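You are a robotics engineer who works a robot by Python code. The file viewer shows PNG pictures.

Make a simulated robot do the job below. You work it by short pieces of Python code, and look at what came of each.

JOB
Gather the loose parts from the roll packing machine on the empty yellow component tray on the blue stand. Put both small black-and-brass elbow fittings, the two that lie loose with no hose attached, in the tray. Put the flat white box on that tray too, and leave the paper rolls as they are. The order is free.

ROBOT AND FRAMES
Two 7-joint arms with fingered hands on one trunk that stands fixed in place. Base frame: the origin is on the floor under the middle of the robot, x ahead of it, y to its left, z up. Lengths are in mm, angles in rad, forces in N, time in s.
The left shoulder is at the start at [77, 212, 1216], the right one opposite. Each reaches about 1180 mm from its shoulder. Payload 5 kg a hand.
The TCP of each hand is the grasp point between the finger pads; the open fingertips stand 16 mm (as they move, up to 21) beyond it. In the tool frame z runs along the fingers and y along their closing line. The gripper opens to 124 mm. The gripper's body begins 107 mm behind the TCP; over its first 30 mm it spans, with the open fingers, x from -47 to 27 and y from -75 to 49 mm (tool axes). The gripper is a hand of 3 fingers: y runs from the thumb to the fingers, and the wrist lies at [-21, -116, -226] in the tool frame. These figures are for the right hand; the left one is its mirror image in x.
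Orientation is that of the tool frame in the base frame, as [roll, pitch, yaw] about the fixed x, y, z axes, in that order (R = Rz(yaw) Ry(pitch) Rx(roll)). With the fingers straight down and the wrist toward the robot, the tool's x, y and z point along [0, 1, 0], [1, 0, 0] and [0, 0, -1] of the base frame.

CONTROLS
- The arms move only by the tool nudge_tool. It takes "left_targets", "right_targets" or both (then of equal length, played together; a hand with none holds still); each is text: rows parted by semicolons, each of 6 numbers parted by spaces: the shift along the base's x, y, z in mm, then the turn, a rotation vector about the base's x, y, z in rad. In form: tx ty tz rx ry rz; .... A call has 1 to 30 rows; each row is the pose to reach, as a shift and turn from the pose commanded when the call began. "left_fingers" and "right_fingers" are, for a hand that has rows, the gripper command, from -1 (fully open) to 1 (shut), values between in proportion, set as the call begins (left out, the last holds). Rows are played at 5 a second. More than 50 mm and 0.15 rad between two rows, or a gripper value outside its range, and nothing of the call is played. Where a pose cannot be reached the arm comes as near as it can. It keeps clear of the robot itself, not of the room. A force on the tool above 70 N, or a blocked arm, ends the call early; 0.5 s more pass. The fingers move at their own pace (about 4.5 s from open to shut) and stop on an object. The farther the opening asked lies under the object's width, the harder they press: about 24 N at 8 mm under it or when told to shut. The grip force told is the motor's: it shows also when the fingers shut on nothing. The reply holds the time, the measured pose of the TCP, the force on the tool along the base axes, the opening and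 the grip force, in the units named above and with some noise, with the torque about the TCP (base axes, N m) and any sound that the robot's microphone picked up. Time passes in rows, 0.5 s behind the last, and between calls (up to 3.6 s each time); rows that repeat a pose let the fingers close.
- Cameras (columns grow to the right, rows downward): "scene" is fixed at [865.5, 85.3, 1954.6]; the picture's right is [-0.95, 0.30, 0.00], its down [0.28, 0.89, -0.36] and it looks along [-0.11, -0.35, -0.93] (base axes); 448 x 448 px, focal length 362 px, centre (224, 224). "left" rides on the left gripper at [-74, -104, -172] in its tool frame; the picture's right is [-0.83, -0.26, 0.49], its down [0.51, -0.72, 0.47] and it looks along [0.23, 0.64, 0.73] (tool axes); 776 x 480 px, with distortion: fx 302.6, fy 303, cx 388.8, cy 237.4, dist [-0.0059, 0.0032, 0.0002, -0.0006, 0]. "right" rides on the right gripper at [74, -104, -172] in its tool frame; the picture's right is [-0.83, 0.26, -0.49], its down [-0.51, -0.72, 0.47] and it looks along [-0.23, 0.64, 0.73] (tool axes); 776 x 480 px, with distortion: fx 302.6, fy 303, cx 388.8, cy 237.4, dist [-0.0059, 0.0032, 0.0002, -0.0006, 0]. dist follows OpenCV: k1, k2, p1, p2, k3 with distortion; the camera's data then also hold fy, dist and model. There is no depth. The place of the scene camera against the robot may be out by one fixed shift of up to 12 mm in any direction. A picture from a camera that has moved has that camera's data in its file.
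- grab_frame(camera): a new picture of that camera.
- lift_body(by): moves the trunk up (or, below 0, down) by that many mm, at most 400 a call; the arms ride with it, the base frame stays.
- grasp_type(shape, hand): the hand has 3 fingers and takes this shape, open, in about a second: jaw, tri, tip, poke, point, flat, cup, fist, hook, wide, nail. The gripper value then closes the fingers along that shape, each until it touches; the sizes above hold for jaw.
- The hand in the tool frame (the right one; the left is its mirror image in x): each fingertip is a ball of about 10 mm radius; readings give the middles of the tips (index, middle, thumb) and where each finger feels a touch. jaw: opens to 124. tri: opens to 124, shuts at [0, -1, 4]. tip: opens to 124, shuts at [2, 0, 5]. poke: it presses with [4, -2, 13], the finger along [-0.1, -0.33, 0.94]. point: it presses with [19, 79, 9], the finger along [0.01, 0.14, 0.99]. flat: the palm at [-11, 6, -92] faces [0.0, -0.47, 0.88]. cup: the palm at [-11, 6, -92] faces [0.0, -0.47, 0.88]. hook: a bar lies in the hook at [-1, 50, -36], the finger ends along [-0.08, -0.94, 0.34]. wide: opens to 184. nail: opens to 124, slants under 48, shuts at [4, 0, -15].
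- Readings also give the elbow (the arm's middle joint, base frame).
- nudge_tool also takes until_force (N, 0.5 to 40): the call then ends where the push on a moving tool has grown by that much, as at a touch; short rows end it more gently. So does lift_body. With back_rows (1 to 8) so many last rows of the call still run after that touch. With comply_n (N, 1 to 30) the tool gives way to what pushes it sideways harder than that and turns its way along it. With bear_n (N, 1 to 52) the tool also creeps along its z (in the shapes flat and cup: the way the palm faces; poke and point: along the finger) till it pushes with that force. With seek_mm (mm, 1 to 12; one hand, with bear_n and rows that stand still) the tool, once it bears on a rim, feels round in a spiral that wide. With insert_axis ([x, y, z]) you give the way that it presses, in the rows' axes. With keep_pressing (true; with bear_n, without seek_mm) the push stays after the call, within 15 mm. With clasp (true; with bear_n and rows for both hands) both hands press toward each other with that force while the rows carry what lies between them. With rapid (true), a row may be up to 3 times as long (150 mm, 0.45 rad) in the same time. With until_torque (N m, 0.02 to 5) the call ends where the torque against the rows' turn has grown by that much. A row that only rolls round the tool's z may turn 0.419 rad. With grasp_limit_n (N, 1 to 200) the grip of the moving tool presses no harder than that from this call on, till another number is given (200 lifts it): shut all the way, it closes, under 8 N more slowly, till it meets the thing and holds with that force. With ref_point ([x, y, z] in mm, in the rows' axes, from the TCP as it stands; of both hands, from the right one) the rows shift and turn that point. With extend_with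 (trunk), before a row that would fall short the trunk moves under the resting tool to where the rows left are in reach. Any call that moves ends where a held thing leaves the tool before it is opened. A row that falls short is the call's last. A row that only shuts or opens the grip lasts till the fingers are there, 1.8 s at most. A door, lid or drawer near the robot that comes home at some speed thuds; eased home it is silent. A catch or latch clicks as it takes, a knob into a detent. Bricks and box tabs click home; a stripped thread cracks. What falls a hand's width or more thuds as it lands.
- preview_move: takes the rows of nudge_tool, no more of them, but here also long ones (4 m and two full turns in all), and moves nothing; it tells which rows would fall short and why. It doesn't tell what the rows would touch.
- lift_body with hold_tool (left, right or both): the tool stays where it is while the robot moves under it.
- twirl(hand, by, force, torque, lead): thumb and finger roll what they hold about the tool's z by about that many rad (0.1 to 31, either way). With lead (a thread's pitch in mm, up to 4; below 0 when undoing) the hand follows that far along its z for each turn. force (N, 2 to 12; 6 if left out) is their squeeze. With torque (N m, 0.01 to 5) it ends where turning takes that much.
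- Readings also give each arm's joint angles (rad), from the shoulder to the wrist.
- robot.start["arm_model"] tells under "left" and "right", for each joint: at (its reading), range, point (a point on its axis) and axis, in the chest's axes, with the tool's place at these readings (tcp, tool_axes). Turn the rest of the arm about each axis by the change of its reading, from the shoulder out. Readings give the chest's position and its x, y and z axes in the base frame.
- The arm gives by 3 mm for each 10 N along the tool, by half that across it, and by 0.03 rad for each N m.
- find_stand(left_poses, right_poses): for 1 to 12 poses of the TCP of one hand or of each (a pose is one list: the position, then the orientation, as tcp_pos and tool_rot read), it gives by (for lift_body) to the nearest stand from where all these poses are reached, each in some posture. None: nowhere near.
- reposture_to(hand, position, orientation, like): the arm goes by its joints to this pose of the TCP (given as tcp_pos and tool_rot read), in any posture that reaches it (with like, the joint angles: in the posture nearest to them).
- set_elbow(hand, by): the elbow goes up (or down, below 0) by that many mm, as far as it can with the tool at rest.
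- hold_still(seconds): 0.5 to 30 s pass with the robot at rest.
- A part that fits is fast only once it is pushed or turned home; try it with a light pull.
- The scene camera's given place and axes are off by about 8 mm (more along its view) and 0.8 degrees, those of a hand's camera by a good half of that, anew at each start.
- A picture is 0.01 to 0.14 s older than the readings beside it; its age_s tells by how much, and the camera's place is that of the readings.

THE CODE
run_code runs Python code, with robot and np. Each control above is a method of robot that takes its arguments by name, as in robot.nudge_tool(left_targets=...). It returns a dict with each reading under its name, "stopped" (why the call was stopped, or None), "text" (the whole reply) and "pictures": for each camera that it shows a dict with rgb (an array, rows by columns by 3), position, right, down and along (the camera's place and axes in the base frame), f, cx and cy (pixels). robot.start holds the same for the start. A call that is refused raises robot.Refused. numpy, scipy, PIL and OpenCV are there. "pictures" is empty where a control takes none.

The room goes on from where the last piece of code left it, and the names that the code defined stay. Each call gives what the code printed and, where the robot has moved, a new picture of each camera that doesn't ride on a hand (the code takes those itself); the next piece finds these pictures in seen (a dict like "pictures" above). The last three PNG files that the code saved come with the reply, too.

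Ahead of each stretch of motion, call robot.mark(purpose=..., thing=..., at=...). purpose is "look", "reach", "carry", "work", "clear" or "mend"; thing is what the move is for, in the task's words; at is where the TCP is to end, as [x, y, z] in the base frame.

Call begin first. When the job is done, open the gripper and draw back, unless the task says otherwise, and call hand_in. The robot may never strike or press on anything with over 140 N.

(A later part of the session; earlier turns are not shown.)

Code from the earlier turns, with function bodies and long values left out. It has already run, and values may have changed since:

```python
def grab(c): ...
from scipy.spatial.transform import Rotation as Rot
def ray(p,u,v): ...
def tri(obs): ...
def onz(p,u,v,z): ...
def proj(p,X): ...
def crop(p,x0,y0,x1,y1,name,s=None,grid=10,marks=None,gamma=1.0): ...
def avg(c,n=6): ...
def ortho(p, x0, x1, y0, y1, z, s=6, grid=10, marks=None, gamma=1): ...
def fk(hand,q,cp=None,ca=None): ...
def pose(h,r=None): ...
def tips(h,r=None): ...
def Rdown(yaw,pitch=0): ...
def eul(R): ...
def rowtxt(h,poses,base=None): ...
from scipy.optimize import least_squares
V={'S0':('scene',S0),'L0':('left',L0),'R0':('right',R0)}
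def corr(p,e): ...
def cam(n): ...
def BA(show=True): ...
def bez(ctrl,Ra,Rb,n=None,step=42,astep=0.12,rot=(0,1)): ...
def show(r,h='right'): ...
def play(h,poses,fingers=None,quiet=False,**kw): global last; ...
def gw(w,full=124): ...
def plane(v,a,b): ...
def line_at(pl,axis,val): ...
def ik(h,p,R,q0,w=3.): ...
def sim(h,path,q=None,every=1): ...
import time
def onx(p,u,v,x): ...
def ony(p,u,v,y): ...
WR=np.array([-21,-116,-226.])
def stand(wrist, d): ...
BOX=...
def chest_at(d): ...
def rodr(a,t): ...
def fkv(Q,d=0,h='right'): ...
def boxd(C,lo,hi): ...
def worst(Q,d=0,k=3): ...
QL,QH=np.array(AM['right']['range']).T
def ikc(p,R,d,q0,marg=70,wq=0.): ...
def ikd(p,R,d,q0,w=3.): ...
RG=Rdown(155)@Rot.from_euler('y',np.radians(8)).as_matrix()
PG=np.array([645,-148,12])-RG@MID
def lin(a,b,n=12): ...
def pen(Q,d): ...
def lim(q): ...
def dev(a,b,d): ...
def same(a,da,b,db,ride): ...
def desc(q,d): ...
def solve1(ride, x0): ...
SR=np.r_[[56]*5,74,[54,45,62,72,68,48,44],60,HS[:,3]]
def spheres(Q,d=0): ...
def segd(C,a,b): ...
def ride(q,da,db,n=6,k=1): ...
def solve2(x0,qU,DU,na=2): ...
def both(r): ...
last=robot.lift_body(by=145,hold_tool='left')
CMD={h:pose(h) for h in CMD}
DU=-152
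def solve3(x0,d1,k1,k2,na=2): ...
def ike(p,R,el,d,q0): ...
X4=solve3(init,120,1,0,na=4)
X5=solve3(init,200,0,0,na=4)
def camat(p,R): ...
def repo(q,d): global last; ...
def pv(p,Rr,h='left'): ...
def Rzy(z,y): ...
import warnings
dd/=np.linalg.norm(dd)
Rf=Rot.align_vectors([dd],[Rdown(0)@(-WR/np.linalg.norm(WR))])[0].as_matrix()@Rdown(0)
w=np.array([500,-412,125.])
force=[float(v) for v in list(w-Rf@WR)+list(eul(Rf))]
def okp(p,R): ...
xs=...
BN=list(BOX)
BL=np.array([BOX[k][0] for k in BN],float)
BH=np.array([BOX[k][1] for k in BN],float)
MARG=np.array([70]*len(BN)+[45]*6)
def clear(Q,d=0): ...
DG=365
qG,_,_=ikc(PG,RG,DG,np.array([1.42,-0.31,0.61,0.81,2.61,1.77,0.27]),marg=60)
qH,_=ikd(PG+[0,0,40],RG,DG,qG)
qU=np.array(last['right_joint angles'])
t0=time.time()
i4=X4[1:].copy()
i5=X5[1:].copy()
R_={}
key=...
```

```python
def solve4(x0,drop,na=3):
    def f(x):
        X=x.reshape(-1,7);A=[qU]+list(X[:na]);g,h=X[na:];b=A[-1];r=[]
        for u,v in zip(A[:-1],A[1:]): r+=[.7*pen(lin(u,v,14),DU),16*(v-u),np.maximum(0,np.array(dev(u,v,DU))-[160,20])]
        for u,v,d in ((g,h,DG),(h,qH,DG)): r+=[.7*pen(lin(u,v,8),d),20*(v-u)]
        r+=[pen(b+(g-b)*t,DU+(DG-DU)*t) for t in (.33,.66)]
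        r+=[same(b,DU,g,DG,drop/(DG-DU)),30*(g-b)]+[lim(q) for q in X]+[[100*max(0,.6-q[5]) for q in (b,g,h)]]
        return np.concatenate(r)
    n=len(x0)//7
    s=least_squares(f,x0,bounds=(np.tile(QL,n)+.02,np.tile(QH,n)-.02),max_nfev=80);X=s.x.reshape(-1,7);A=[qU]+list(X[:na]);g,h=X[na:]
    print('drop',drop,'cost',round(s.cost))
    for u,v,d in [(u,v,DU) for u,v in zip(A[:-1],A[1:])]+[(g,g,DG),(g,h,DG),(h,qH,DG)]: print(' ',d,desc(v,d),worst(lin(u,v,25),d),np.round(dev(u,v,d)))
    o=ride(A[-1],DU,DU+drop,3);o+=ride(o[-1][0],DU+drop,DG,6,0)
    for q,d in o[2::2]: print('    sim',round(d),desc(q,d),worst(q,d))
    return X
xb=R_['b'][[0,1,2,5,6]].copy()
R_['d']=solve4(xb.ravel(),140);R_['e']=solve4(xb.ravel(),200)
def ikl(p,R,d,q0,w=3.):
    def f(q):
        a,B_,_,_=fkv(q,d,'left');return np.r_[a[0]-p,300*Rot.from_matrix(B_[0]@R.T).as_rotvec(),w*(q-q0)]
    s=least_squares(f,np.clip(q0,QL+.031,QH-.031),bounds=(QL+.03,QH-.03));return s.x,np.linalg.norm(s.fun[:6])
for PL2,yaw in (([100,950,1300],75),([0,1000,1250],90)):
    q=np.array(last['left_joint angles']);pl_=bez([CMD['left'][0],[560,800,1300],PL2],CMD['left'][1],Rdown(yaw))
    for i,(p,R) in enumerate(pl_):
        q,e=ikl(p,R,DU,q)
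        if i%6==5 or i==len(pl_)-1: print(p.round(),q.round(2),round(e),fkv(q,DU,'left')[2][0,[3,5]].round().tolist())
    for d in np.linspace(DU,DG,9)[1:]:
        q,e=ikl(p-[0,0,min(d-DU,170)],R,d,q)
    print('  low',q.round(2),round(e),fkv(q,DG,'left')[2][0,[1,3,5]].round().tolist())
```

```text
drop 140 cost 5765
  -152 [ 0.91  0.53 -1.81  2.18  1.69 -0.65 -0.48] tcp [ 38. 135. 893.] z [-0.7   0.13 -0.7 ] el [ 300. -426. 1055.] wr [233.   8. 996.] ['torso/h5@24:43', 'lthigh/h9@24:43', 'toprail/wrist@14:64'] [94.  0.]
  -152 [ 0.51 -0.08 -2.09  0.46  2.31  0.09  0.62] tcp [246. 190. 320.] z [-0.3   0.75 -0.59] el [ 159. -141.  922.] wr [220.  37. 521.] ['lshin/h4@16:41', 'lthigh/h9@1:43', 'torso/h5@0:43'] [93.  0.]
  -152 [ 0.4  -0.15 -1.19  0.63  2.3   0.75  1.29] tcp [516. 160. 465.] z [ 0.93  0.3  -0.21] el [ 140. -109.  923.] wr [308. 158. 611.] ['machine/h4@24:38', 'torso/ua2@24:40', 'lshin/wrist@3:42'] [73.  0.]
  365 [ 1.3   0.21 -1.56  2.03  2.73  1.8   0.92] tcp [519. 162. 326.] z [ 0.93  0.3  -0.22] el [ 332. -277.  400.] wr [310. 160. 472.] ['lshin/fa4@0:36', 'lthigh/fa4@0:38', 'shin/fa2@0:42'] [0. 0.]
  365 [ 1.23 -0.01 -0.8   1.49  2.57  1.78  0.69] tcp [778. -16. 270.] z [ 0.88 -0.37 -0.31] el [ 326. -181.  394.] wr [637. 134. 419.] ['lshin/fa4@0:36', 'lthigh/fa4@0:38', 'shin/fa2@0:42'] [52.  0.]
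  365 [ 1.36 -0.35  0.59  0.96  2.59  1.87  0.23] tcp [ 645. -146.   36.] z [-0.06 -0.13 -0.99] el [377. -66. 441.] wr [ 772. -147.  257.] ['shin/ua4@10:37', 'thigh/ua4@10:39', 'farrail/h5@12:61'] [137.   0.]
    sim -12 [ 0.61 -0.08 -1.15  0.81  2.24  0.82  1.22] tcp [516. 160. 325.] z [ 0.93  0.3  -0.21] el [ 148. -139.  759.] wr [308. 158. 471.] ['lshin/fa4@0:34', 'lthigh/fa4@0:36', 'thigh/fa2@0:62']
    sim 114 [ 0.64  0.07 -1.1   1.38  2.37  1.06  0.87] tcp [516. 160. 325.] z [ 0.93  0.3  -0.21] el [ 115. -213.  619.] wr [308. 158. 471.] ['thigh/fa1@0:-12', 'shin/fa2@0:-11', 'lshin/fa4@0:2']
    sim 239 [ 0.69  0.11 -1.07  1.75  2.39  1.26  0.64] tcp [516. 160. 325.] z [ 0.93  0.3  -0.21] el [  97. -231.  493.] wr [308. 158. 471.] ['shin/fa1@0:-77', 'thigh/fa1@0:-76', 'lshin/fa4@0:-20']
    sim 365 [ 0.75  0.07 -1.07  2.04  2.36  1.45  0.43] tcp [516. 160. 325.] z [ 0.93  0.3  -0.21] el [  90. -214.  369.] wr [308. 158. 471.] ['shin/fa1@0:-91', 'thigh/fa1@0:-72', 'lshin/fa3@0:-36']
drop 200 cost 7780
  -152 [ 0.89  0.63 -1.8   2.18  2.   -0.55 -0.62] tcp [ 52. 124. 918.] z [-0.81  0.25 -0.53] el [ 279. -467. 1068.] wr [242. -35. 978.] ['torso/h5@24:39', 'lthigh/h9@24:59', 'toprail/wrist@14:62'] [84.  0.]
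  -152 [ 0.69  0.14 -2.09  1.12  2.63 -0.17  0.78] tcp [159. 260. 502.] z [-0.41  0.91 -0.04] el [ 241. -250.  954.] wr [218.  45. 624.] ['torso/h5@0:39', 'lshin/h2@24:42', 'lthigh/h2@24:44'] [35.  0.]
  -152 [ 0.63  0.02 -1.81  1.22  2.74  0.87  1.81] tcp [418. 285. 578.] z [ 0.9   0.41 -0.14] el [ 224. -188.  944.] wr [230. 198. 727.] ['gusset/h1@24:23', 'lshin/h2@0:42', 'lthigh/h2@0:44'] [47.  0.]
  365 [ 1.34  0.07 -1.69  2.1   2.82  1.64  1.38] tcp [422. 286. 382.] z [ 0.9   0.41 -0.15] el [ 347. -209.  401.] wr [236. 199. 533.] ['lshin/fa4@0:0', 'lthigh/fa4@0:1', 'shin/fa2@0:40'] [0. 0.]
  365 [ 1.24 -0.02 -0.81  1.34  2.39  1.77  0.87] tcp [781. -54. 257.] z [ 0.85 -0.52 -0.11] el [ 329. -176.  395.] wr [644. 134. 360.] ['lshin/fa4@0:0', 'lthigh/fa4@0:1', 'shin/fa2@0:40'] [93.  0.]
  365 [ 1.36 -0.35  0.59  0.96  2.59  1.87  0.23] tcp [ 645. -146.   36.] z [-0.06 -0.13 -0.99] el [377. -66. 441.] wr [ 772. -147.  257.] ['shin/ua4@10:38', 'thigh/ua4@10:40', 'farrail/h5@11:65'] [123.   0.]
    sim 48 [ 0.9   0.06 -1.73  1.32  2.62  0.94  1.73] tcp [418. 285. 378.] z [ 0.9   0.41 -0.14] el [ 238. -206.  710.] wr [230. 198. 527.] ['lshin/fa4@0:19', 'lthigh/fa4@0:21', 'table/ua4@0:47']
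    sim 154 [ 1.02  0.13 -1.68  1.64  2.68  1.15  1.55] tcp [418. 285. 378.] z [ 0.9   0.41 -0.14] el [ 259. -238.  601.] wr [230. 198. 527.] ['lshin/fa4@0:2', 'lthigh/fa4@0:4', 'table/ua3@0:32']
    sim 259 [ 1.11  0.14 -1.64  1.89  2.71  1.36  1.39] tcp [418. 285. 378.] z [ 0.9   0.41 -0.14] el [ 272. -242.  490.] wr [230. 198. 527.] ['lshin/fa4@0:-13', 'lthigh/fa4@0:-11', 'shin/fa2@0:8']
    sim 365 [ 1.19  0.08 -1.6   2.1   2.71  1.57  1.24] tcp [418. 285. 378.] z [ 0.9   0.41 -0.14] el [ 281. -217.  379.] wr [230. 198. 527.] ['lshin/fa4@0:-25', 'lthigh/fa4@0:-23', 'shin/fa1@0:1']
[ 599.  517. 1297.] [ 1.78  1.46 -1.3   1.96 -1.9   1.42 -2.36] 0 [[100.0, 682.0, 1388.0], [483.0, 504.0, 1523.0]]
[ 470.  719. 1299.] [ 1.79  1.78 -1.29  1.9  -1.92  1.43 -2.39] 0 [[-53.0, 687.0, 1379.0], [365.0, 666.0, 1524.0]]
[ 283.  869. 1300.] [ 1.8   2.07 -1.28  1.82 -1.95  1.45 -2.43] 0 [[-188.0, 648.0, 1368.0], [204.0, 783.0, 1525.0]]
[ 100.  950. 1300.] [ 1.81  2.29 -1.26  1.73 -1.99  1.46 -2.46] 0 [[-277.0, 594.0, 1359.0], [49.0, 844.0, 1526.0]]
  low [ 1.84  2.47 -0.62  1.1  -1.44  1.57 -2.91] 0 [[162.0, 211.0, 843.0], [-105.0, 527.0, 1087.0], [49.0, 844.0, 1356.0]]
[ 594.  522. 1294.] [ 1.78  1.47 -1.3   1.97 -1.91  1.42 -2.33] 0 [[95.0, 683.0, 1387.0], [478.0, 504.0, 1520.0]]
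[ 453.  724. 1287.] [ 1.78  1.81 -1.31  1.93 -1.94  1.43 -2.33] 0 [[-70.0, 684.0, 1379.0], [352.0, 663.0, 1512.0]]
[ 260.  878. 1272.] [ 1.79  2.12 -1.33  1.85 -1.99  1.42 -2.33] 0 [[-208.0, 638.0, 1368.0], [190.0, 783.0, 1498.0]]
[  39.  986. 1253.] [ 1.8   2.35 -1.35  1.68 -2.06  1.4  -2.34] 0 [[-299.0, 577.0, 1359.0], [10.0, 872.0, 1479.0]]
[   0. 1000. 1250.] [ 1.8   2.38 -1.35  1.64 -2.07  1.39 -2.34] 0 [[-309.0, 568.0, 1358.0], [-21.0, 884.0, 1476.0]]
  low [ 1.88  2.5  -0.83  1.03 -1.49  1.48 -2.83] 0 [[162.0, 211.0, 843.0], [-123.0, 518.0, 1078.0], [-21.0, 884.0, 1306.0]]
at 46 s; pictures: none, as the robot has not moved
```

```python
def ridef(q,da,db,k,n=5):
    p0,R0_,_,_=fkv(q,da);out=[]
    for d in np.linspace(da,db,n+1)[1:]:
        for it in range(2):
            p,R,pts,axs=fkv(q,d)
            J=np.vstack([np.cross(axs[0],p[0]-pts[0]).T,300*axs[0].T]);e=np.r_[p0[0]-[0,0,(d-da)*k]-p[0],300*Rot.from_matrix(R0_[0]@R[0].T).as_rotvec()]
            q=q+J.T@np.linalg.solve(J@J.T+9*np.eye(6),e)
        out.append((q,d))
    return out
def solve5(x0,d1,k1,k2,na=3,ne=1):
    def parts(x):
        X=x.reshape(-1,7);A=[qU]+list(X[:na]);o1=ridef(A[-1],DU,d1,k1);E=[o1[-1][0]]+list(X[na:na+ne]);o2=ridef(E[-1],d1,DG,k2);G=[o2[-1][0]]+list(X[na+ne:])+[qH];return X,A,o1,E,o2,G
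    def f(x):
        X,A,o1,E,o2,G=parts(x);r=[]
        for W,d,n in ((A,DU,14),(E,d1,10),(G,DG,10)):
            for u,v in zip(W[:-1],W[1:]): r+=[.7*pen(lin(u,v,n),d),16*(v-u),np.maximum(0,np.array(dev(u,v,d))-[160,20])]
        for q,d in o1+o2: r+=[pen(q,d),.5*lim(q),[60*max(0,.6-abs(q[5]))]]
        r+=[lim(q) for q in X]
        return np.concatenate(r)
    n=len(x0)//7
    s=least_squares(f,x0,bounds=(np.tile(QL,n)+.02,np.tile(QH,n)-.02),max_nfev=50);X,A,o1,E,o2,G=parts(s.x)
    print('d1',d1,k1,k2,'cost',round(s.cost))
    for W,d,o in ((A,DU,o1),(E,d1,o2),(G,DG,[])):
        for u,v in zip(W[:-1],W[1:]): print(' ',d,desc(v,d),worst(lin(u,v,25),d),np.round(dev(u,v,d)))
        for q,dd in o[2::2]: print('    lift',round(dd),desc(q,dd),worst(q,dd))
    return X
t0=time.time()
R_['f']=solve5(R_['a'][[0,1,2,4,6]].ravel(),100,1,0)
R_['g']=solve5(np.r_[R_['a'][[0,1,2]].ravel(),[1.2,-0.1,-1.0,0.9,2.3,1.3,1.0]],140,1,0)
print(time.time()-t0)
```

```text
d1 100 1 0 cost 1358
  -152 [ 0.78  0.88 -1.43  2.23  1.74 -0.85 -0.63] tcp [176.  15. 898.] z [-0.56  0.21 -0.81] el [ 210. -558. 1107.] wr [ 328. -137. 1035.] ['toprail/wrist@20:68', 'machine/wrist@21:91', 'duct2/wrist@18:92'] [44.  0.]
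  -152 [ 0.91  0.24 -2.12  1.33  1.58 -0.23 -0.27] tcp [215. 142. 506.] z [-0.47  0.03 -0.88] el [ 321. -297. 1017.] wr [313.  17. 705.] ['table/fa2@13:66', 'ctrl/h3@9:68', 'toprail/wrist@4:69'] [30.  0.]
  -152 [ 0.78 -0.08 -2.25  0.88  1.78  0.57  0.18] tcp [330. 347. 508.] z [-0.16  0.67 -0.72] el [ 273. -145.  977.] wr [282. 127. 627.] ['machine/h3@24:65', 'gusset/h1@24:68', 'toprail/elbow@0:69'] [26. 21.]
    lift -1 [ 1.06 -0.02 -2.15  1.02  1.84  0.58 -0.05] tcp [330. 347. 357.] z [-0.16  0.67 -0.72] el [ 312. -175.  799.] wr [282. 127. 476.] ['lshin/wrist@0:46', 'lthigh/wrist@0:48', 'machine/elbow@0:82']
    lift 100 [ 1.16  0.   -2.12  1.06  1.85  0.59 -0.13] tcp [330. 347. 256.] z [-0.16  0.67 -0.72] el [ 324. -184.  688.] wr [282. 127. 375.] ['lshin/fa4@0:44', 'lthigh/fa4@0:46', 'shin/fa3@0:65']
  100 [ 1.02 -0.16 -1.53  0.79  2.32  0.97  0.46] tcp [614. 312. 318.] z [ 0.64  0.69 -0.34] el [277. -99. 680.] wr [393. 241. 421.] ['lshin/fa4@0:44', 'lthigh/fa4@0:46', 'shin/fa3@0:65'] [60.  0.]
    lift 259 [ 1.16  0.02 -1.43  1.43  2.43  1.25  0.04] tcp [614. 312. 318.] z [ 0.64  0.69 -0.34] el [ 302. -185.  500.] wr [393. 241. 421.] ['shin/elbow@0:48', 'thigh/elbow@0:50', 'table/ua1@0:68']
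    lift 365 [ 1.25  0.04 -1.38  1.7   2.46  1.41 -0.16] tcp [614. 312. 318.] z [ 0.64  0.69 -0.34] el [ 317. -194.  390.] wr [393. 241. 421.] ['shin/elbow@0:46', 'thigh/elbow@0:48', 'lshin/fa3@0:71']
  365 [ 1.28 -0.11 -0.49  1.31  2.21  1.79  0.42] tcp [ 842. -140.  309.] z [ 0.77 -0.59 -0.25] el [ 353. -142.  409.] wr [743.  68. 416.] ['shin/ua4@24:43', 'thigh/ua4@24:45', 'leg1/elbow@21:67'] [88.  0.]
  365 [ 1.36 -0.35  0.59  0.96  2.59  1.87  0.23] tcp [ 645. -146.   36.] z [-0.06 -0.13 -0.99] el [377. -66. 441.] wr [ 772. -147.  257.] ['shin/ua4@5:41', 'thigh/ua4@5:43', 'farrail/h5@10:59'] [88.  0.]
d1 140 1 0 cost 2247
  -152 [ 0.75  0.94 -1.39  2.23  1.76 -0.84 -0.53] tcp [182.  -6. 897.] z [-0.61  0.21 -0.77] el [ 191. -577. 1119.] wr [ 328. -164. 1031.] ['toprail/wrist@20:68', 'machine/wrist@21:90', 'duct2/wrist@18:93'] [40.  0.]
  -152 [ 0.91  0.35 -2.06  1.56  1.58 -0.24 -0.07] tcp [163. 161. 598.] z [-0.64  0.17 -0.75] el [ 315. -346. 1027.] wr [283.   7. 762.] ['lthigh/h9@24:64', 'table/fa2@15:67', 'ctrl/h3@13:67'] [20.  0.]
  -152 [ 0.72 -0.09 -2.2   0.77  1.5   0.74  0.4 ] tcp [339. 353. 529.] z [-0.1   0.79 -0.6 ] el [ 248. -141.  962.] wr [280. 117. 603.] ['machine/h3@24:62', 'lthigh/h9@0:64', 'gusset/h2@24:69'] [44. 20.]
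    lift 23 [ 1.03 -0.01 -2.1   0.93  1.51  0.72  0.19] tcp [339. 353. 354.] z [-0.1   0.79 -0.6 ] el [ 292. -175.  761.] wr [280. 117. 428.] ['lshin/wrist@0:43', 'lthigh/wrist@0:45', 'shin/fa3@0:76']
    lift 140 [ 1.14  0.01 -2.06  0.98  1.5   0.71  0.12] tcp [339. 353. 237.] z [-0.1   0.79 -0.6 ] el [ 306. -186.  633.] wr [280. 117. 311.] ['lshin/fa4@0:44', 'shin/fa2@0:45', 'lthigh/fa4@0:46']
  140 [ 1.07 -0.17 -1.15  0.63  2.51  1.41  0.72] tcp [689.  33. 251.] z [ 0.91 -0.13 -0.39] el [299. -98. 645.] wr [512. 174. 367.] ['lshin/fa4@0:44', 'shin/fa2@0:45', 'lthigh/fa4@0:46'] [163.   0.]
    lift 275 [ 1.13  0.03 -1.12  1.29  2.49  1.75  0.44] tcp [689.  33. 251.] z [ 0.91 -0.13 -0.39] el [ 293. -195.  479.] wr [512. 174. 367.] ['shin/elbow@0:39', 'thigh/elbow@0:41', 'table/ua1@0:67']
    lift 365 [ 1.2   0.08 -1.11  1.56  2.45  1.91  0.29] tcp [689.  33. 251.] z [ 0.91 -0.13 -0.39] el [ 305. -218.  386.] wr [512. 174. 367.] ['shin/elbow@0:51', 'thigh/elbow@0:53', 'table/ua0@0:69']
  365 [ 1.36 -0.35  0.59  0.96  2.59  1.87  0.23] tcp [ 645. -146.   36.] z [-0.06 -0.13 -0.99] el [377. -66. 441.] wr [ 772. -147.  257.] ['shin/ua4@13:38', 'thigh/ua4@13:40', 'leg1/fa0@10:63'] [185.   0.]
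35.93333840370178
at 46 s; pictures: none, as the robot has not moved
```

```python
Xf=R_['f']
for PL2,yaw in (([330,840,1330],32),([280,880,1330],40)):
    q=np.array(last['left_joint angles']);pl_=bez([CMD['left'][0],[590,660,1330],PL2],CMD['left'][1],Rdown(yaw))
    for i,(p,R) in enumerate(pl_): q,e=ikl(p,R,DU,q)
    print(p.round(),q.round(2),round(e),fkv(q,DU,'left')[2][0,[3,5]].round().tolist())
    for d in np.linspace(DU,DG,13)[1:]:
        q,e=ikl(p-[0,0,min(d-DU,260)],R,d,q)
        if d>60: print('  d',round(d),q.round(2),round(e),fkv(q,d,'left')[2][0,[1,3,5]].round().tolist())
from scipy.interpolate import PchipInterpolator
W=np.array([qU,Xf[0],Xf[1],Xf[2]]);s=np.r_[0,np.cumsum(np.linalg.norm(np.diff(W,axis=0),axis=1))]
Q=PchipInterpolator(s,W)(np.linspace(0,s[-1],30));p,R,_,_=fkv(Q,DU)
print(worst(Q,DU))
q=qU.copy();QQ=[]
for i in range(1,30): q,e=ikd(p[i],R[i],DU,q);QQ.append(q)
print(desc(q,DU),worst(np.array(QQ),DU))
```

```text
[ 330.  840. 1330.] [ 1.85  2.   -1.24  1.74 -1.73  1.4  -2.87] 0 [[-156.0, 661.0, 1365.0], [220.0, 797.0, 1556.0]]
  d 63 [ 2.07  2.19 -1.13  1.8  -1.56  1.28 -2.94] 0 [[93.0, 211.0, 1150.0], [-156.0, 620.0, 1187.0], [220.0, 797.0, 1340.0]]
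  d 106 [ 2.11  2.22 -1.13  1.81 -1.54  1.26 -2.96] 0 [[104.0, 211.0, 1106.0], [-155.0, 613.0, 1150.0], [220.0, 797.0, 1297.0]]
  d 150 [ 2.18  2.19 -1.04  1.77 -1.53  1.37 -2.97] 0 [[115.0, 211.0, 1062.0], [-136.0, 618.0, 1103.0], [221.0, 797.0, 1296.0]]
  d 193 [ 2.3   2.14 -0.94  1.73 -1.57  1.53 -2.97] 4 [[126.0, 211.0, 1018.0], [-106.0, 631.0, 1046.0], [222.0, 794.0, 1295.0]]
  d 236 [ 2.31  2.1  -0.82  1.68 -1.57  1.62 -2.97] 8 [[135.0, 211.0, 974.0], [-82.0, 638.0, 1012.0], [223.0, 791.0, 1295.0]]
  d 279 [ 2.29  2.07 -0.68  1.62 -1.57  1.7  -2.97] 12 [[144.0, 211.0, 931.0], [-58.0, 643.0, 985.0], [223.0, 788.0, 1294.0]]
  d 322 [ 2.24  2.04 -0.53  1.56 -1.57  1.77 -2.97] 17 [[153.0, 211.0, 887.0], [-36.0, 646.0, 962.0], [224.0, 784.0, 1293.0]]
  d 365 [ 2.16  2.03 -0.36  1.49 -1.57  1.82 -2.97] 24 [[162.0, 211.0, 843.0], [-14.0, 646.0, 942.0], [224.0, 780.0, 1291.0]]
[ 280.  880. 1330.] [ 1.85  2.06 -1.23  1.71 -1.77  1.41 -2.83] 0 [[-182.0, 650.0, 1361.0], [178.0, 822.0, 1556.0]]
  d 63 [ 2.08  2.24 -1.15  1.75 -1.6   1.29 -2.91] 0 [[93.0, 211.0, 1150.0], [-177.0, 606.0, 1186.0], [178.0, 822.0, 1340.0]]
  d 106 [ 2.12  2.27 -1.14  1.75 -1.58  1.27 -2.92] 0 [[104.0, 211.0, 1106.0], [-175.0, 599.0, 1149.0], [178.0, 822.0, 1297.0]]
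  d 150 [ 2.12  2.27 -1.04  1.71 -1.53  1.32 -2.95] 0 [[115.0, 211.0, 1062.0], [-163.0, 597.0, 1124.0], [178.0, 822.0, 1296.0]]
  d 193 [ 2.15  2.25 -0.94  1.67 -1.51  1.41 -2.97] 0 [[126.0, 211.0, 1018.0], [-146.0, 600.0, 1089.0], [178.0, 822.0, 1296.0]]
  d 236 [ 2.24  2.19 -0.83  1.62 -1.57  1.56 -2.97] 5 [[135.0, 211.0, 974.0], [-115.0, 617.0, 1032.0], [179.0, 819.0, 1295.0]]
  d 279 [ 2.23  2.16 -0.7   1.56 -1.57  1.64 -2.97] 10 [[144.0, 211.0, 931.0], [-93.0, 622.0, 1004.0], [181.0, 814.0, 1294.0]]
  d 322 [ 2.19  2.14 -0.57  1.5  -1.57  1.7  -2.97] 17 [[153.0, 211.0, 887.0], [-72.0, 624.0, 981.0], [182.0, 810.0, 1293.0]]
  d 365 [ 2.14  2.13 -0.43  1.43 -1.57  1.75 -2.97] 25 [[162.0, 211.0, 843.0], [-52.0, 624.0, 961.0], [183.0, 804.0, 1290.0]]
['lthigh/h9@18:53', 'lshin/h9@19:61', 'machine/h3@29:65']
[ 0.13 -0.18 -0.61  0.88  1.69 -0.4  -1.31] tcp [330. 347. 508.] z [-0.16  0.67 -0.72] el [  29. -107.  906.] wr [282. 127. 627.] ['thigh/elbow@28:-40', 'torso/elbow@28:-36', 'bin/elbow@13:-27']
at 46 s; pictures: none, as the robot has not moved
```

```python
PL2=np.array([300,860,1330.]);pl_=bez([CMD['left'][0],[590,660,1330],PL2],CMD['left'][1],Rdown(65))
q=np.array(last['left_joint angles'])
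for p,R in pl_: q,e=ikl(p,R,DU,q)
print(q.round(2),fkv(q,DU,'left')[2][0,[3,5]].round().tolist())
for d in np.linspace(DU,DG,13)[1:]: q,e=ikl(p-[0,0,min(d-DU,260)],R,d,q)
print(q.round(2),round(e),fkv(q,d,'left')[2][0,[1,3,5]].round().tolist())
t=robot.preview_move(left_targets=rowtxt('left',pl_,CMD['left']))['text'];print(t)
assert t.startswith('every row') and e<3
robot.mark(purpose='mend',thing='fallen elbow fitting: left arm clear of the control box',at=list(PL2))
play('left',pl_)
robot.mark(purpose='mend',thing='fallen elbow fitting',at=[645,-146,0])
repo(Xf[0],DU)
assert last['stopped'] is None and np.abs(np.array(last['right_joint angles'])-Xf[0]).max()<0.08
repo(Xf[1],DU)
assert last['stopped'] is None and np.abs(np.array(last['right_joint angles'])-Xf[1])[:4].max()<0.08
repo(Xf[2],DU)
print(Xf[2].round(3))
V['R19']=('right',avg('right',4));V['S19']=('scene',avg('scene',4));V['L19']=('left',avg('left',4))
crop(cam('R19'),0,0,776,480,'a.png',s=2,grid=50,gamma=.7)
crop(cam('L19'),0,0,776,480,'b.png',s=1,grid=50,gamma=.8)
```

```text
[ 1.84  2.   -1.23  1.82 -2.02  1.6  -2.3 ] [[-156.0, 661.0, 1367.0], [232.0, 764.0, 1556.0]]
[ 1.96  2.26 -0.47  1.52 -1.6   1.68 -2.59] 0 [[162.0, 211.0, 843.0], [-71.0, 591.0, 1022.0], [232.0, 764.0, 1296.0]]
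every row is in reach
left fingertips at the last pose, as now bent (base frame): [[338.0, 921.0, 1329.0], [315.0, 931.0, 1328.0], [269.0, 795.0, 1331.0]]
t 50.3 stopped None
   left_tcp_pos: [299.0, 860.1, 1333.5]
   left_tool_rot: [3.137, 0.0, 2.706]
   left_ft_force: [-0.2, 0.8, 0.2]
   left_ft_torque: [0.02, -0.01, -0.01]
   left_gripper_width: 123.8
   left_finger_force: 0.0
   left_shape: jaw
   left_fingertips: [[-8.8, 71.0, 3.8], [16.1, 70.9, 4.9], [-0.4, -71.8, 0.9]]
   left_joint angles: [1.854, 1.995, -1.232, 1.82, -2.026, 1.606, -2.307]
   left_elbow: [-155.1, 661.0, 1363.2]
   left joints allow a turn about the tool's z of: [0.524, -5.585]
   chest position: [-7.9, -0.4, 1374.6]
t 53.3 stopped None
   right_tcp_pos: [176.9, 14.5, 898.2]
   right_tool_rot: [2.79, -0.541, -2.881]
   right_ft_force: [-0.2, -0.1, 1.0]
   right_ft_torque: [0.03, -0.01, 0.0]
   right_gripper_width: 0.3
   right_finger_force: 2.9
   right_shape: nail
   right_fingertips: [[6.4, 5.9, -14.1], [-12.7, -3.6, -64.5], [2.1, -9.8, -16.4]]
   right_joint angles: [0.75, 0.88, -1.391, 2.236, 1.735, -0.867, -0.628]
   right_elbow: [203.1, -558.8, 1100.9]
   chest position: [-7.9, 0.7, 1374.8]
t 55.9 stopped None
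   right_tcp_pos: [214.9, 142.4, 504.7]
   right_tool_rot: [-3.042, -0.487, 2.869]
   right_ft_force: [-0.4, 0.5, 0.6]
   right_ft_torque: [-0.04, -0.05, 0.01]
   right_gripper_width: 0.3
   right_finger_force: 2.4
   right_shape: nail
   right_fingertips: [[6.4, 5.9, -14.1], [-12.7, -3.6, -64.5], [2.1, -9.8, -16.4]]
   right_joint angles: [0.873, 0.264, -2.051, 1.332, 1.541, -0.286, -0.286]
   right_elbow: [309.5, -306.7, 1004.9]
   chest position: [-7.7, 1.0, 1374.7]
t 57.9 stopped None
   right_tcp_pos: [331.1, 347.4, 508.2]
   right_tool_rot: [2.794, -0.694, 2.325]
   right_ft_force: [-0.3, 0.3, -0.6]
   right_ft_torque: [-0.02, 0.03, 0.0]
   right_gripper_width: 0.3
   right_finger_force: 3.2
   right_shape: nail
   right_fingertips: [[6.4, 5.9, -14.1], [-12.7, -3.6, -64.5], [2.1, -9.8, -16.4]]
   right_joint angles: [0.75, -0.051, -2.143, 0.892, 1.705, 0.522, 0.148]
   right_elbow: [261.4, -157.2, 964.3]
   chest position: [-7.7, 0.7, 1374.7]
[ 0.785 -0.082 -2.248  0.88   1.783  0.572  0.18 ]
at 58 s; pictures: scene, a.png, b.png
```

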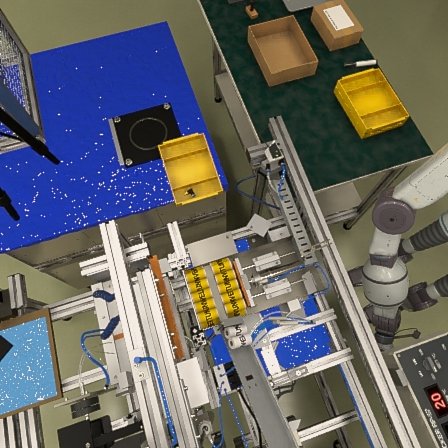

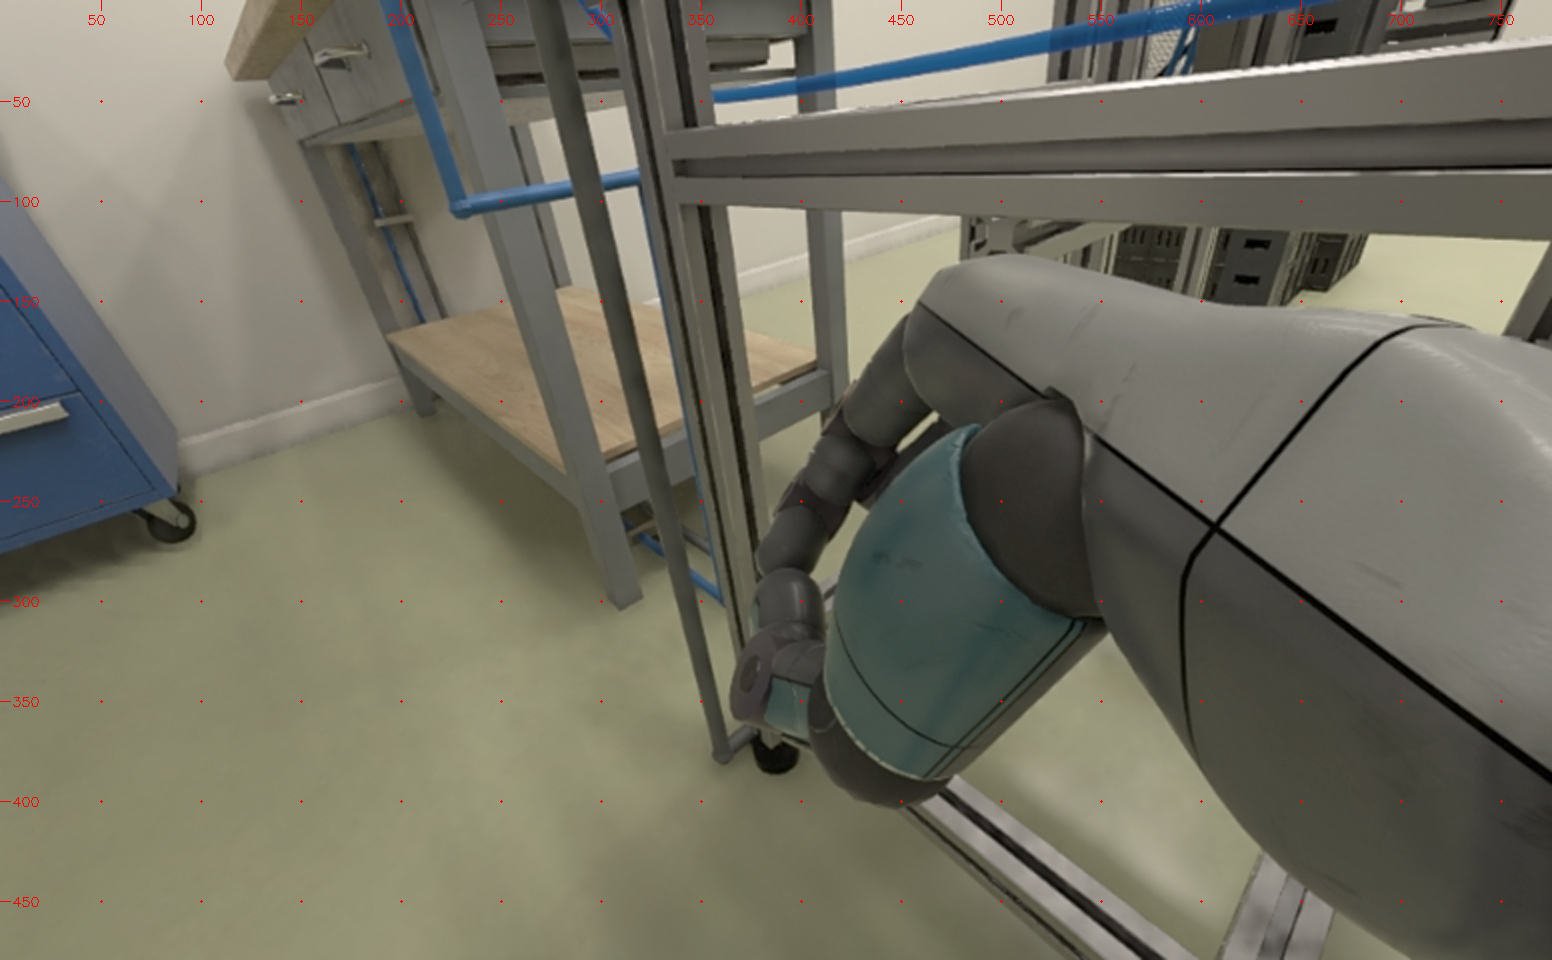

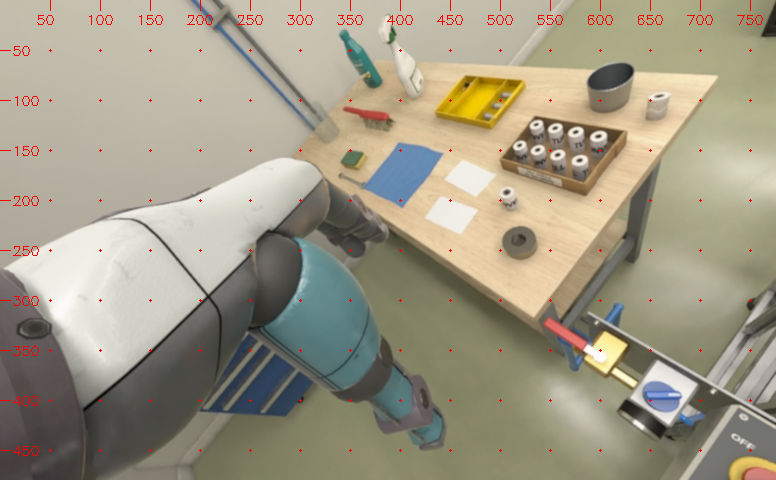

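```python
print('valve',[onz(cam('L19'),548,324,z) for z in (950,1000,1050)],tri([(cam('L19'),548,324),(cam('R18'),415,104)]))
qc=np.array(last['right_joint angles'])
o=ridef(qc,DU,100,1)
for q,d in o: print(round(d),desc(q,d),worst(q,d))
assert min(clear(q,d).min() for q,d in o)>25
last=robot.lift_body(by=-250);both(last)
CMD={h:pose(h) for h in CMD}
V['R20']=('right',avg('right',4));V['S20']=('scene',avg('scene',4));V['L20']=('left',avg('left',2))
crop(cam('R20'),0,0,776,480,'a.png',s=2,grid=50,gamma=.7)
crop(cam('S20'),260,100,448,448,'b.png',s=4,grid=20,gamma=.8)
```

```text
valve [array([411.8, 863.6, 950. ]), array([ 403.6,  852.4, 1000. ]), array([ 395.4,  841.2, 1050. ])] (array([414.8, 864.6, 945.7]), [2.3, 2.3])
-102 [ 0.86 -0.02 -2.09  0.96  1.73  0.52  0.03] tcp [331. 347. 461.] z [-0.16  0.67 -0.72] el [ 278. -173.  906.] wr [282. 127. 580.] ['machine/h3@0:81', 'lshin/wrist@0:98', 'lthigh/wrist@0:100']
-51 [ 0.95  0.   -2.06  1.    1.75  0.52 -0.04] tcp [331. 347. 410.] z [-0.16  0.67 -0.72] el [ 288. -182.  846.] wr [282. 127. 529.] ['lshin/wrist@0:69', 'lthigh/wrist@0:71', 'table/elbow@0:84']
-1 [ 1.01  0.02 -2.03  1.03  1.76  0.52 -0.1 ] tcp [331. 347. 360.] z [-0.16  0.67 -0.72] el [ 294. -189.  789.] wr [282. 127. 479.] ['lshin/wrist@0:46', 'lthigh/wrist@0:48', 'table/ua4@0:68']
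50 [ 1.06  0.03 -2.02  1.05  1.77  0.52 -0.14] tcp [331. 347. 310.] z [-0.16  0.67 -0.72] el [ 299. -194.  733.] wr [282. 127. 428.] ['lshin/wrist@0:42', 'lthigh/wrist@0:44', 'table/ua4@0:60']
100 [ 1.1   0.04 -2.    1.07  1.77  0.52 -0.17] tcp [331. 347. 259.] z [-0.16  0.67 -0.72] el [ 304. -198.  678.] wr [282. 127. 378.] ['lshin/fa4@0:40', 'lthigh/fa4@0:42', 'shin/fa3@0:54']
t 61.5 stopped None
   left_tcp_pos [299.3, 861.3, 1082.7]
   left_tool_rot [3.137, -0.002, 2.706]
   left_joint angles [1.408, 2.454, -1.045, 1.881, -1.527, 0.909, -2.26]
   left_elbow [-146.4, 538.2, 1372.0]
   right_tcp_pos [329.4, 345.7, 257.5]
   right_tool_rot [2.795, -0.695, 2.33]
   right_ft_force [-0.2, -0.3, -0.3]
   right_gripper_width 0.3
   right_joint angles [1.045, 0.047, -1.934, 1.045, 1.696, 0.468, -0.148]
   right_elbow [284.8, -200.1, 676.9]
   trunk travel left (down, up) [-305.0, 258.0]
   chest position [76.9, 0.2, 1126.4]
   chest axes [[0.8218, 0.0, -0.5697], [0.0, 1.0, -0.0001], [0.5697, 0.0001, 0.8218]]
at 62 s; pictures: scene, a.png, b.png
```

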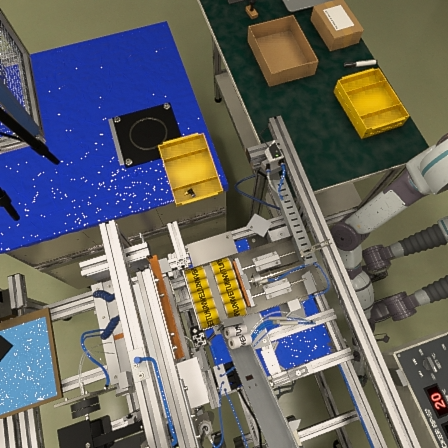

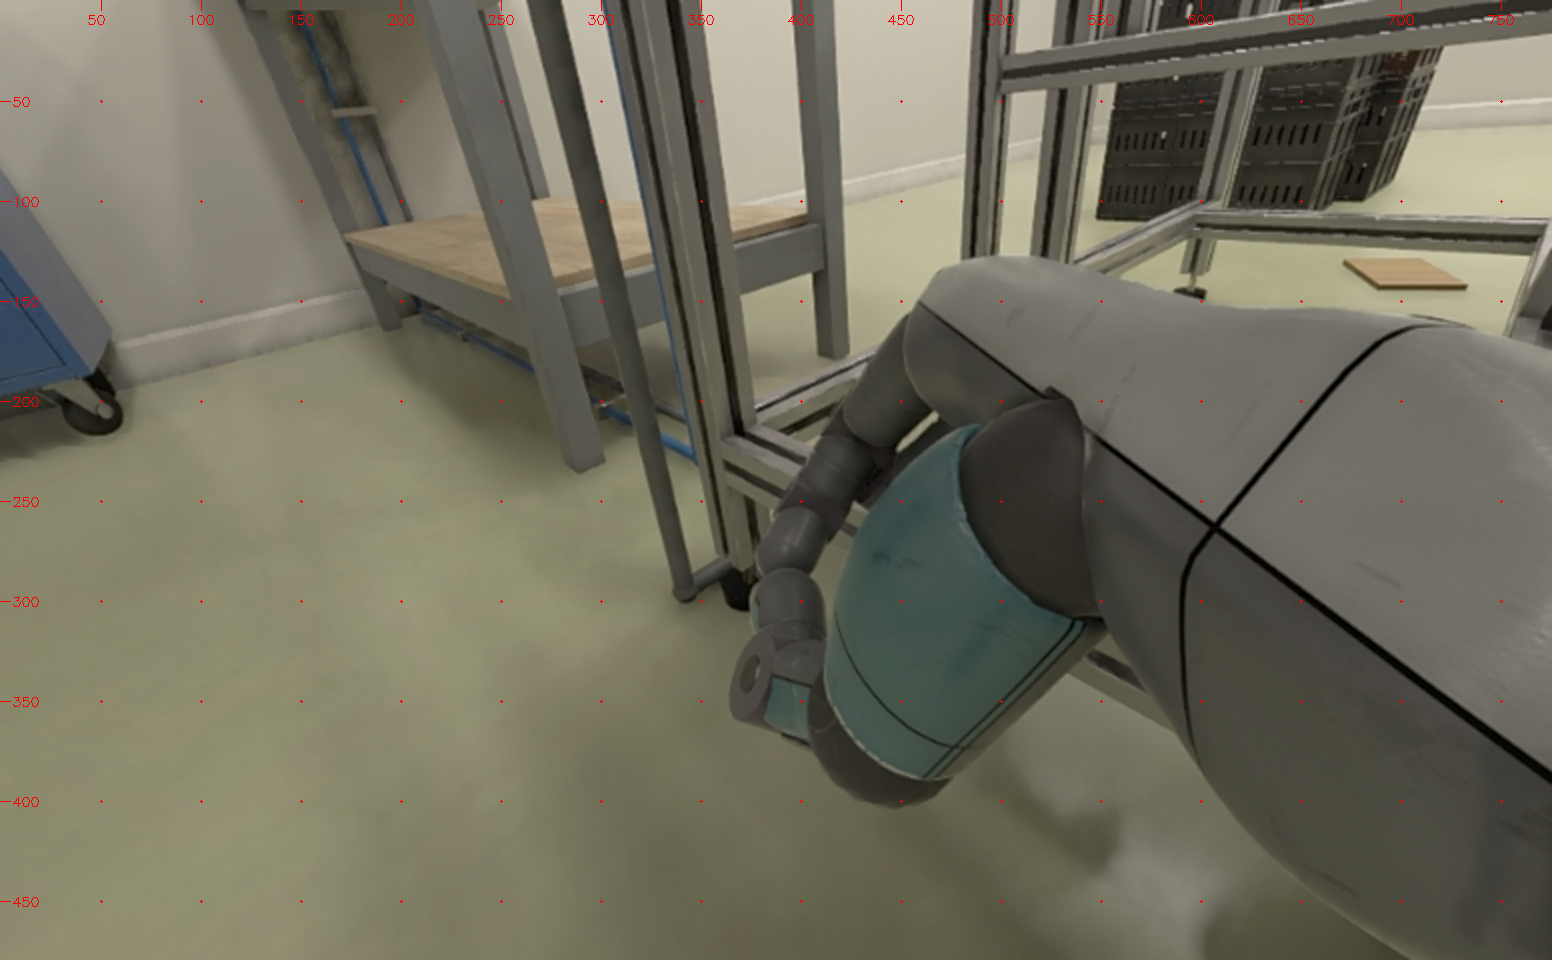

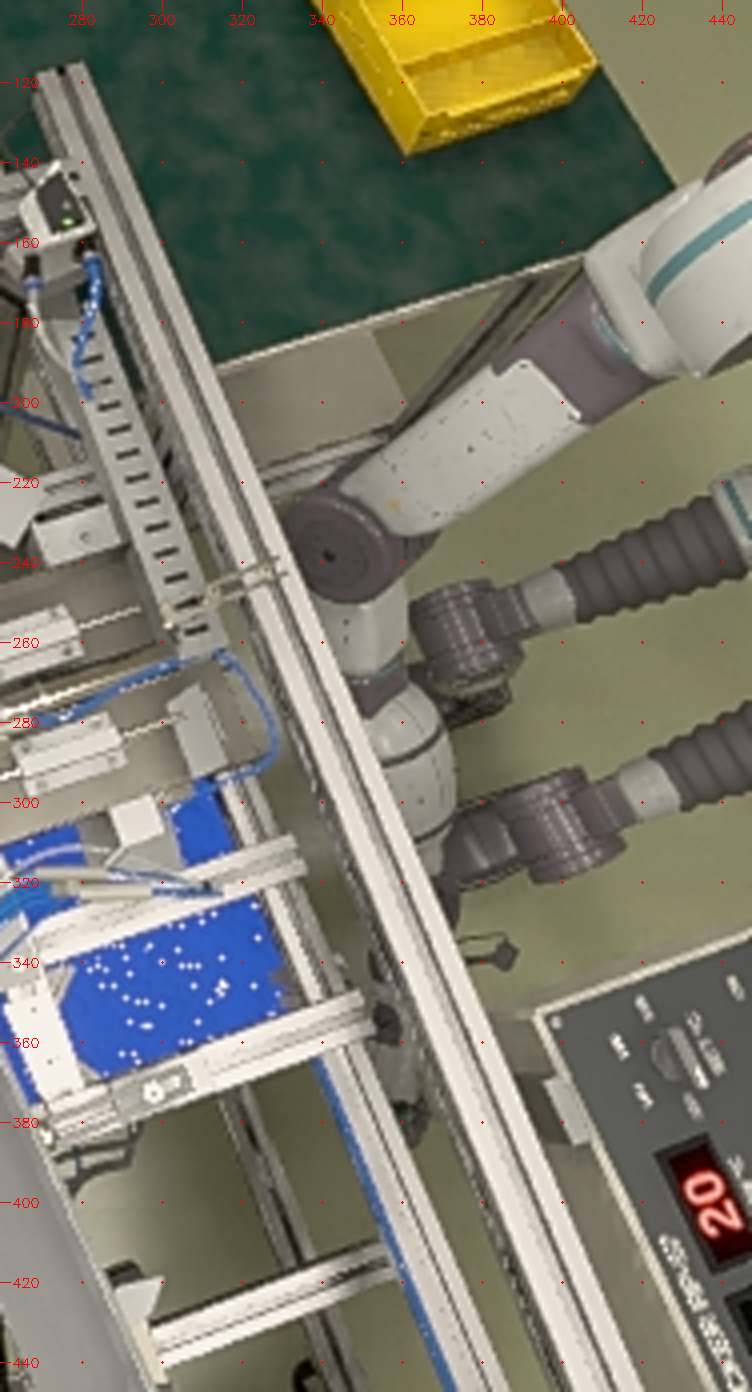

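```python
TD=[-150.3,-80,0,98,411];TP=[8.8,21,29,34.7,52];TX=[-8,33,59.3,77,145];D1=98;DG=370
qd=np.array(last['right_joint angles']);print(desc(qd,D1))
_,_,pts,axs=fkv(qd,D1);s_=pts[0,1];a2=axs[0,1];u_=np.cross(a2,[0,1,0]);print(s_,a2)
ring=[s_+a2*k+70*(np.cos(t)*u_+np.sin(t)*np.array([0,1,0])) for k in (-55,55) for t in np.linspace(0,2*np.pi,16,endpoint=False)]
a=dict(cam('S20'));a['rgb']=np.pad(a['rgb'],((0,0),(0,50),(0,0)))
crop(a,380,110,498,230,'a.png',marks=proj(a,ring+[s_]),gamma=.9)
qG,_,_=ikc(PG,RG,DG,qG,marg=60);qH,_=ikd(PG+[0,0,40],RG,DG,qG)
print(desc(qG,DG),worst(qG,DG,5))
def solve6(x0,qd,d1):
    def parts(x):
        X=x.reshape(-1,7);E=[qd,X[0]];o2=ridef(E[-1],d1,DG,0);G=[o2[-1][0]]+list(X[1:])+[qH];return X,E,o2,G
    def f(x):
        X,E,o2,G=parts(x);r=[]
        for W,d,n in ((E,d1,10),(G,DG,12)):
            for u,v in zip(W[:-1],W[1:]): r+=[.7*pen(lin(u,v,n),d),16*(v-u),np.maximum(0,np.array(dev(u,v,d))-[160,20])]
        for q,d in o2: r+=[pen(q,d),.5*lim(q),[60*max(0,.6-abs(q[5]))]]
        r+=[lim(q) for q in X]
        return np.concatenate(r)
    n=len(x0)//7
    s=least_squares(f,x0,bounds=(np.tile(QL,n)+.02,np.tile(QH,n)-.02),max_nfev=50);X,E,o2,G=parts(s.x)
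    print('cost',round(s.cost))
    for W,d,o in ((E,d1,o2),(G,DG,[])):
        for u,v in zip(W[:-1],W[1:]): print(' ',d,desc(v,d),worst(lin(u,v,25),d),np.round(dev(u,v,d)))
        for q,dd in o[2::2]: print('    lift',round(dd),desc(q,dd),worst(q,dd))
    return X
X6=solve6(Xf[3:].ravel(),qd,D1);X7=solve6(R_['g'][3].ravel(),qd,D1)
q=np.array(last['left_joint angles']);p,R=pose('left')
for d in np.linspace(D1,DG,7)[1:]:
    q,e=ikl(p,R,d,q);print(round(d),q.round(2),round(e),fkv(q,d,'left')[2][0,[1,3,5]].round().tolist(),fkv(q,d,'left')[3][0,1].round(2))
```

```text
[ 1.04  0.05 -1.93  1.04  1.7   0.47 -0.15] tcp [330. 347. 259.] z [-0.17  0.67 -0.72] el [ 286. -201.  676.] wr [283. 127. 378.]
[  93.44288082 -212.3        1115.11440953] [-0.90506521  0.         -0.42527281]
[ 1.37 -0.29  0.62  0.74  2.61  1.75  0.29] tcp [ 645. -146.   -4.] z [-0.06 -0.13 -0.99] el [396. -95. 445.] wr [ 772. -147.  217.] ['farrail/wrist@0:56', 'lowrail/fa2@0:66', 'floor/h2@0:67', 'leg1/fa2@0:67', 'shin/ua4@0:71']
cost 752
  98 [ 1.   -0.17 -1.53  0.75  2.28  0.93  0.5 ] tcp [617. 314. 320.] z [ 0.63  0.71 -0.32] el [273. -95. 686.] wr [396. 236. 419.] ['lshin/fa4@0:36', 'lthigh/fa4@0:38', 'shin/fa3@0:46'] [47.  0.]
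    lift 261 [ 1.12  0.02 -1.43  1.42  2.43  1.2   0.05] tcp [617. 314. 320.] z [ 0.63  0.71 -0.32] el [ 298. -188.  502.] wr [396. 236. 419.] ['shin/elbow@0:47', 'thigh/elbow@0:49', 'table/ua1@0:67']
    lift 370 [ 1.21  0.04 -1.38  1.7   2.48  1.37 -0.16] tcp [617. 314. 320.] z [ 0.63  0.71 -0.32] el [ 315. -198.  389.] wr [396. 237. 419.] ['shin/elbow@0:47', 'thigh/elbow@0:49', 'lshin/fa3@0:72']
  370 [ 1.25 -0.12 -0.53  1.27  2.2   1.79  0.47] tcp [ 844. -121.  321.] z [ 0.79 -0.59 -0.19] el [ 356. -137.  413.] wr [737.  89. 416.] ['shin/ua4@24:43', 'thigh/ua4@24:45', 'leg1/elbow@19:68'] [85.  0.]
  370 [ 1.32 -0.34  0.6   0.93  2.59  1.87  0.24] tcp [ 645. -146.   36.] z [-0.06 -0.13 -0.99] el [377. -70. 442.] wr [ 772. -147.  257.] ['shin/ua4@6:42', 'thigh/ua4@6:44', 'farrail/h5@11:59'] [93.  0.]
cost 2871
  98 [ 0.98 -0.2  -1.23  0.55  2.54  1.4   0.66] tcp [645.  51. 273.] z [ 0.89 -0.08 -0.44] el [274. -82. 690.] wr [463. 185. 391.] ['lshin/fa4@0:36', 'lthigh/fa4@0:38', 'shin/fa3@0:46'] [152.   0.]
    lift 261 [ 1.05  0.05 -1.21  1.35  2.51  1.82  0.34] tcp [645.  51. 273.] z [ 0.89 -0.08 -0.44] el [ 276. -203.  493.] wr [463. 185. 391.] ['shin/elbow@0:36', 'thigh/elbow@0:38', 'table/ua1@0:61']
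    lift 370 [ 1.15  0.1  -1.2   1.65  2.46  2.02  0.16] tcp [645.  51. 273.] z [ 0.89 -0.08 -0.44] el [ 297. -226.  383.] wr [463. 185. 391.] ['shin/elbow@0:51', 'thigh/elbow@0:53', 'table/ua0@0:68']
  370 [ 1.32 -0.34  0.6   0.93  2.59  1.87  0.24] tcp [ 645. -146.   36.] z [-0.06 -0.13 -0.99] el [377. -70. 442.] wr [ 772. -147.  257.] ['shin/ua4@13:37', 'thigh/ua4@13:39', 'leg1/fa0@12:61'] [206.   0.]
143 [ 1.44  2.49 -0.99  1.84 -1.44  0.96 -2.34] 0 [[103.0, 211.0, 1069.0], [-141.0, 526.0, 1337.0], [231.0, 764.0, 1308.0]] [0.7  0.   0.71]
189 [ 1.47  2.52 -0.93  1.79 -1.36  1.02 -2.42] 0 [[112.0, 211.0, 1023.0], [-134.0, 514.0, 1302.0], [231.0, 764.0, 1308.0]] [0.71 0.   0.7 ]
234 [ 1.51  2.54 -0.87  1.72 -1.31  1.09 -2.48] 0 [[121.0, 211.0, 977.0], [-126.0, 506.0, 1263.0], [231.0, 764.0, 1308.0]] [0.71 0.   0.7 ]
279 [ 1.56  2.54 -0.79  1.65 -1.27  1.18 -2.54] 0 [[131.0, 211.0, 931.0], [-117.0, 505.0, 1219.0], [231.0, 764.0, 1308.0]] [0.71 0.   0.7 ]
325 [ 1.59  2.54 -0.72  1.57 -1.24  1.26 -2.59] 0 [[140.0, 211.0, 885.0], [-103.0, 503.0, 1178.0], [231.0, 764.0, 1308.0]] [0.72 0.   0.69]
370 [ 1.6   2.54 -0.65  1.48 -1.22  1.33 -2.65] 0 [[149.0, 211.0, 839.0], [-85.0, 502.0, 1141.0], [231.0, 764.0, 1308.0]] [0.74 0.   0.67]
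at 62 s; pictures: a.png
```

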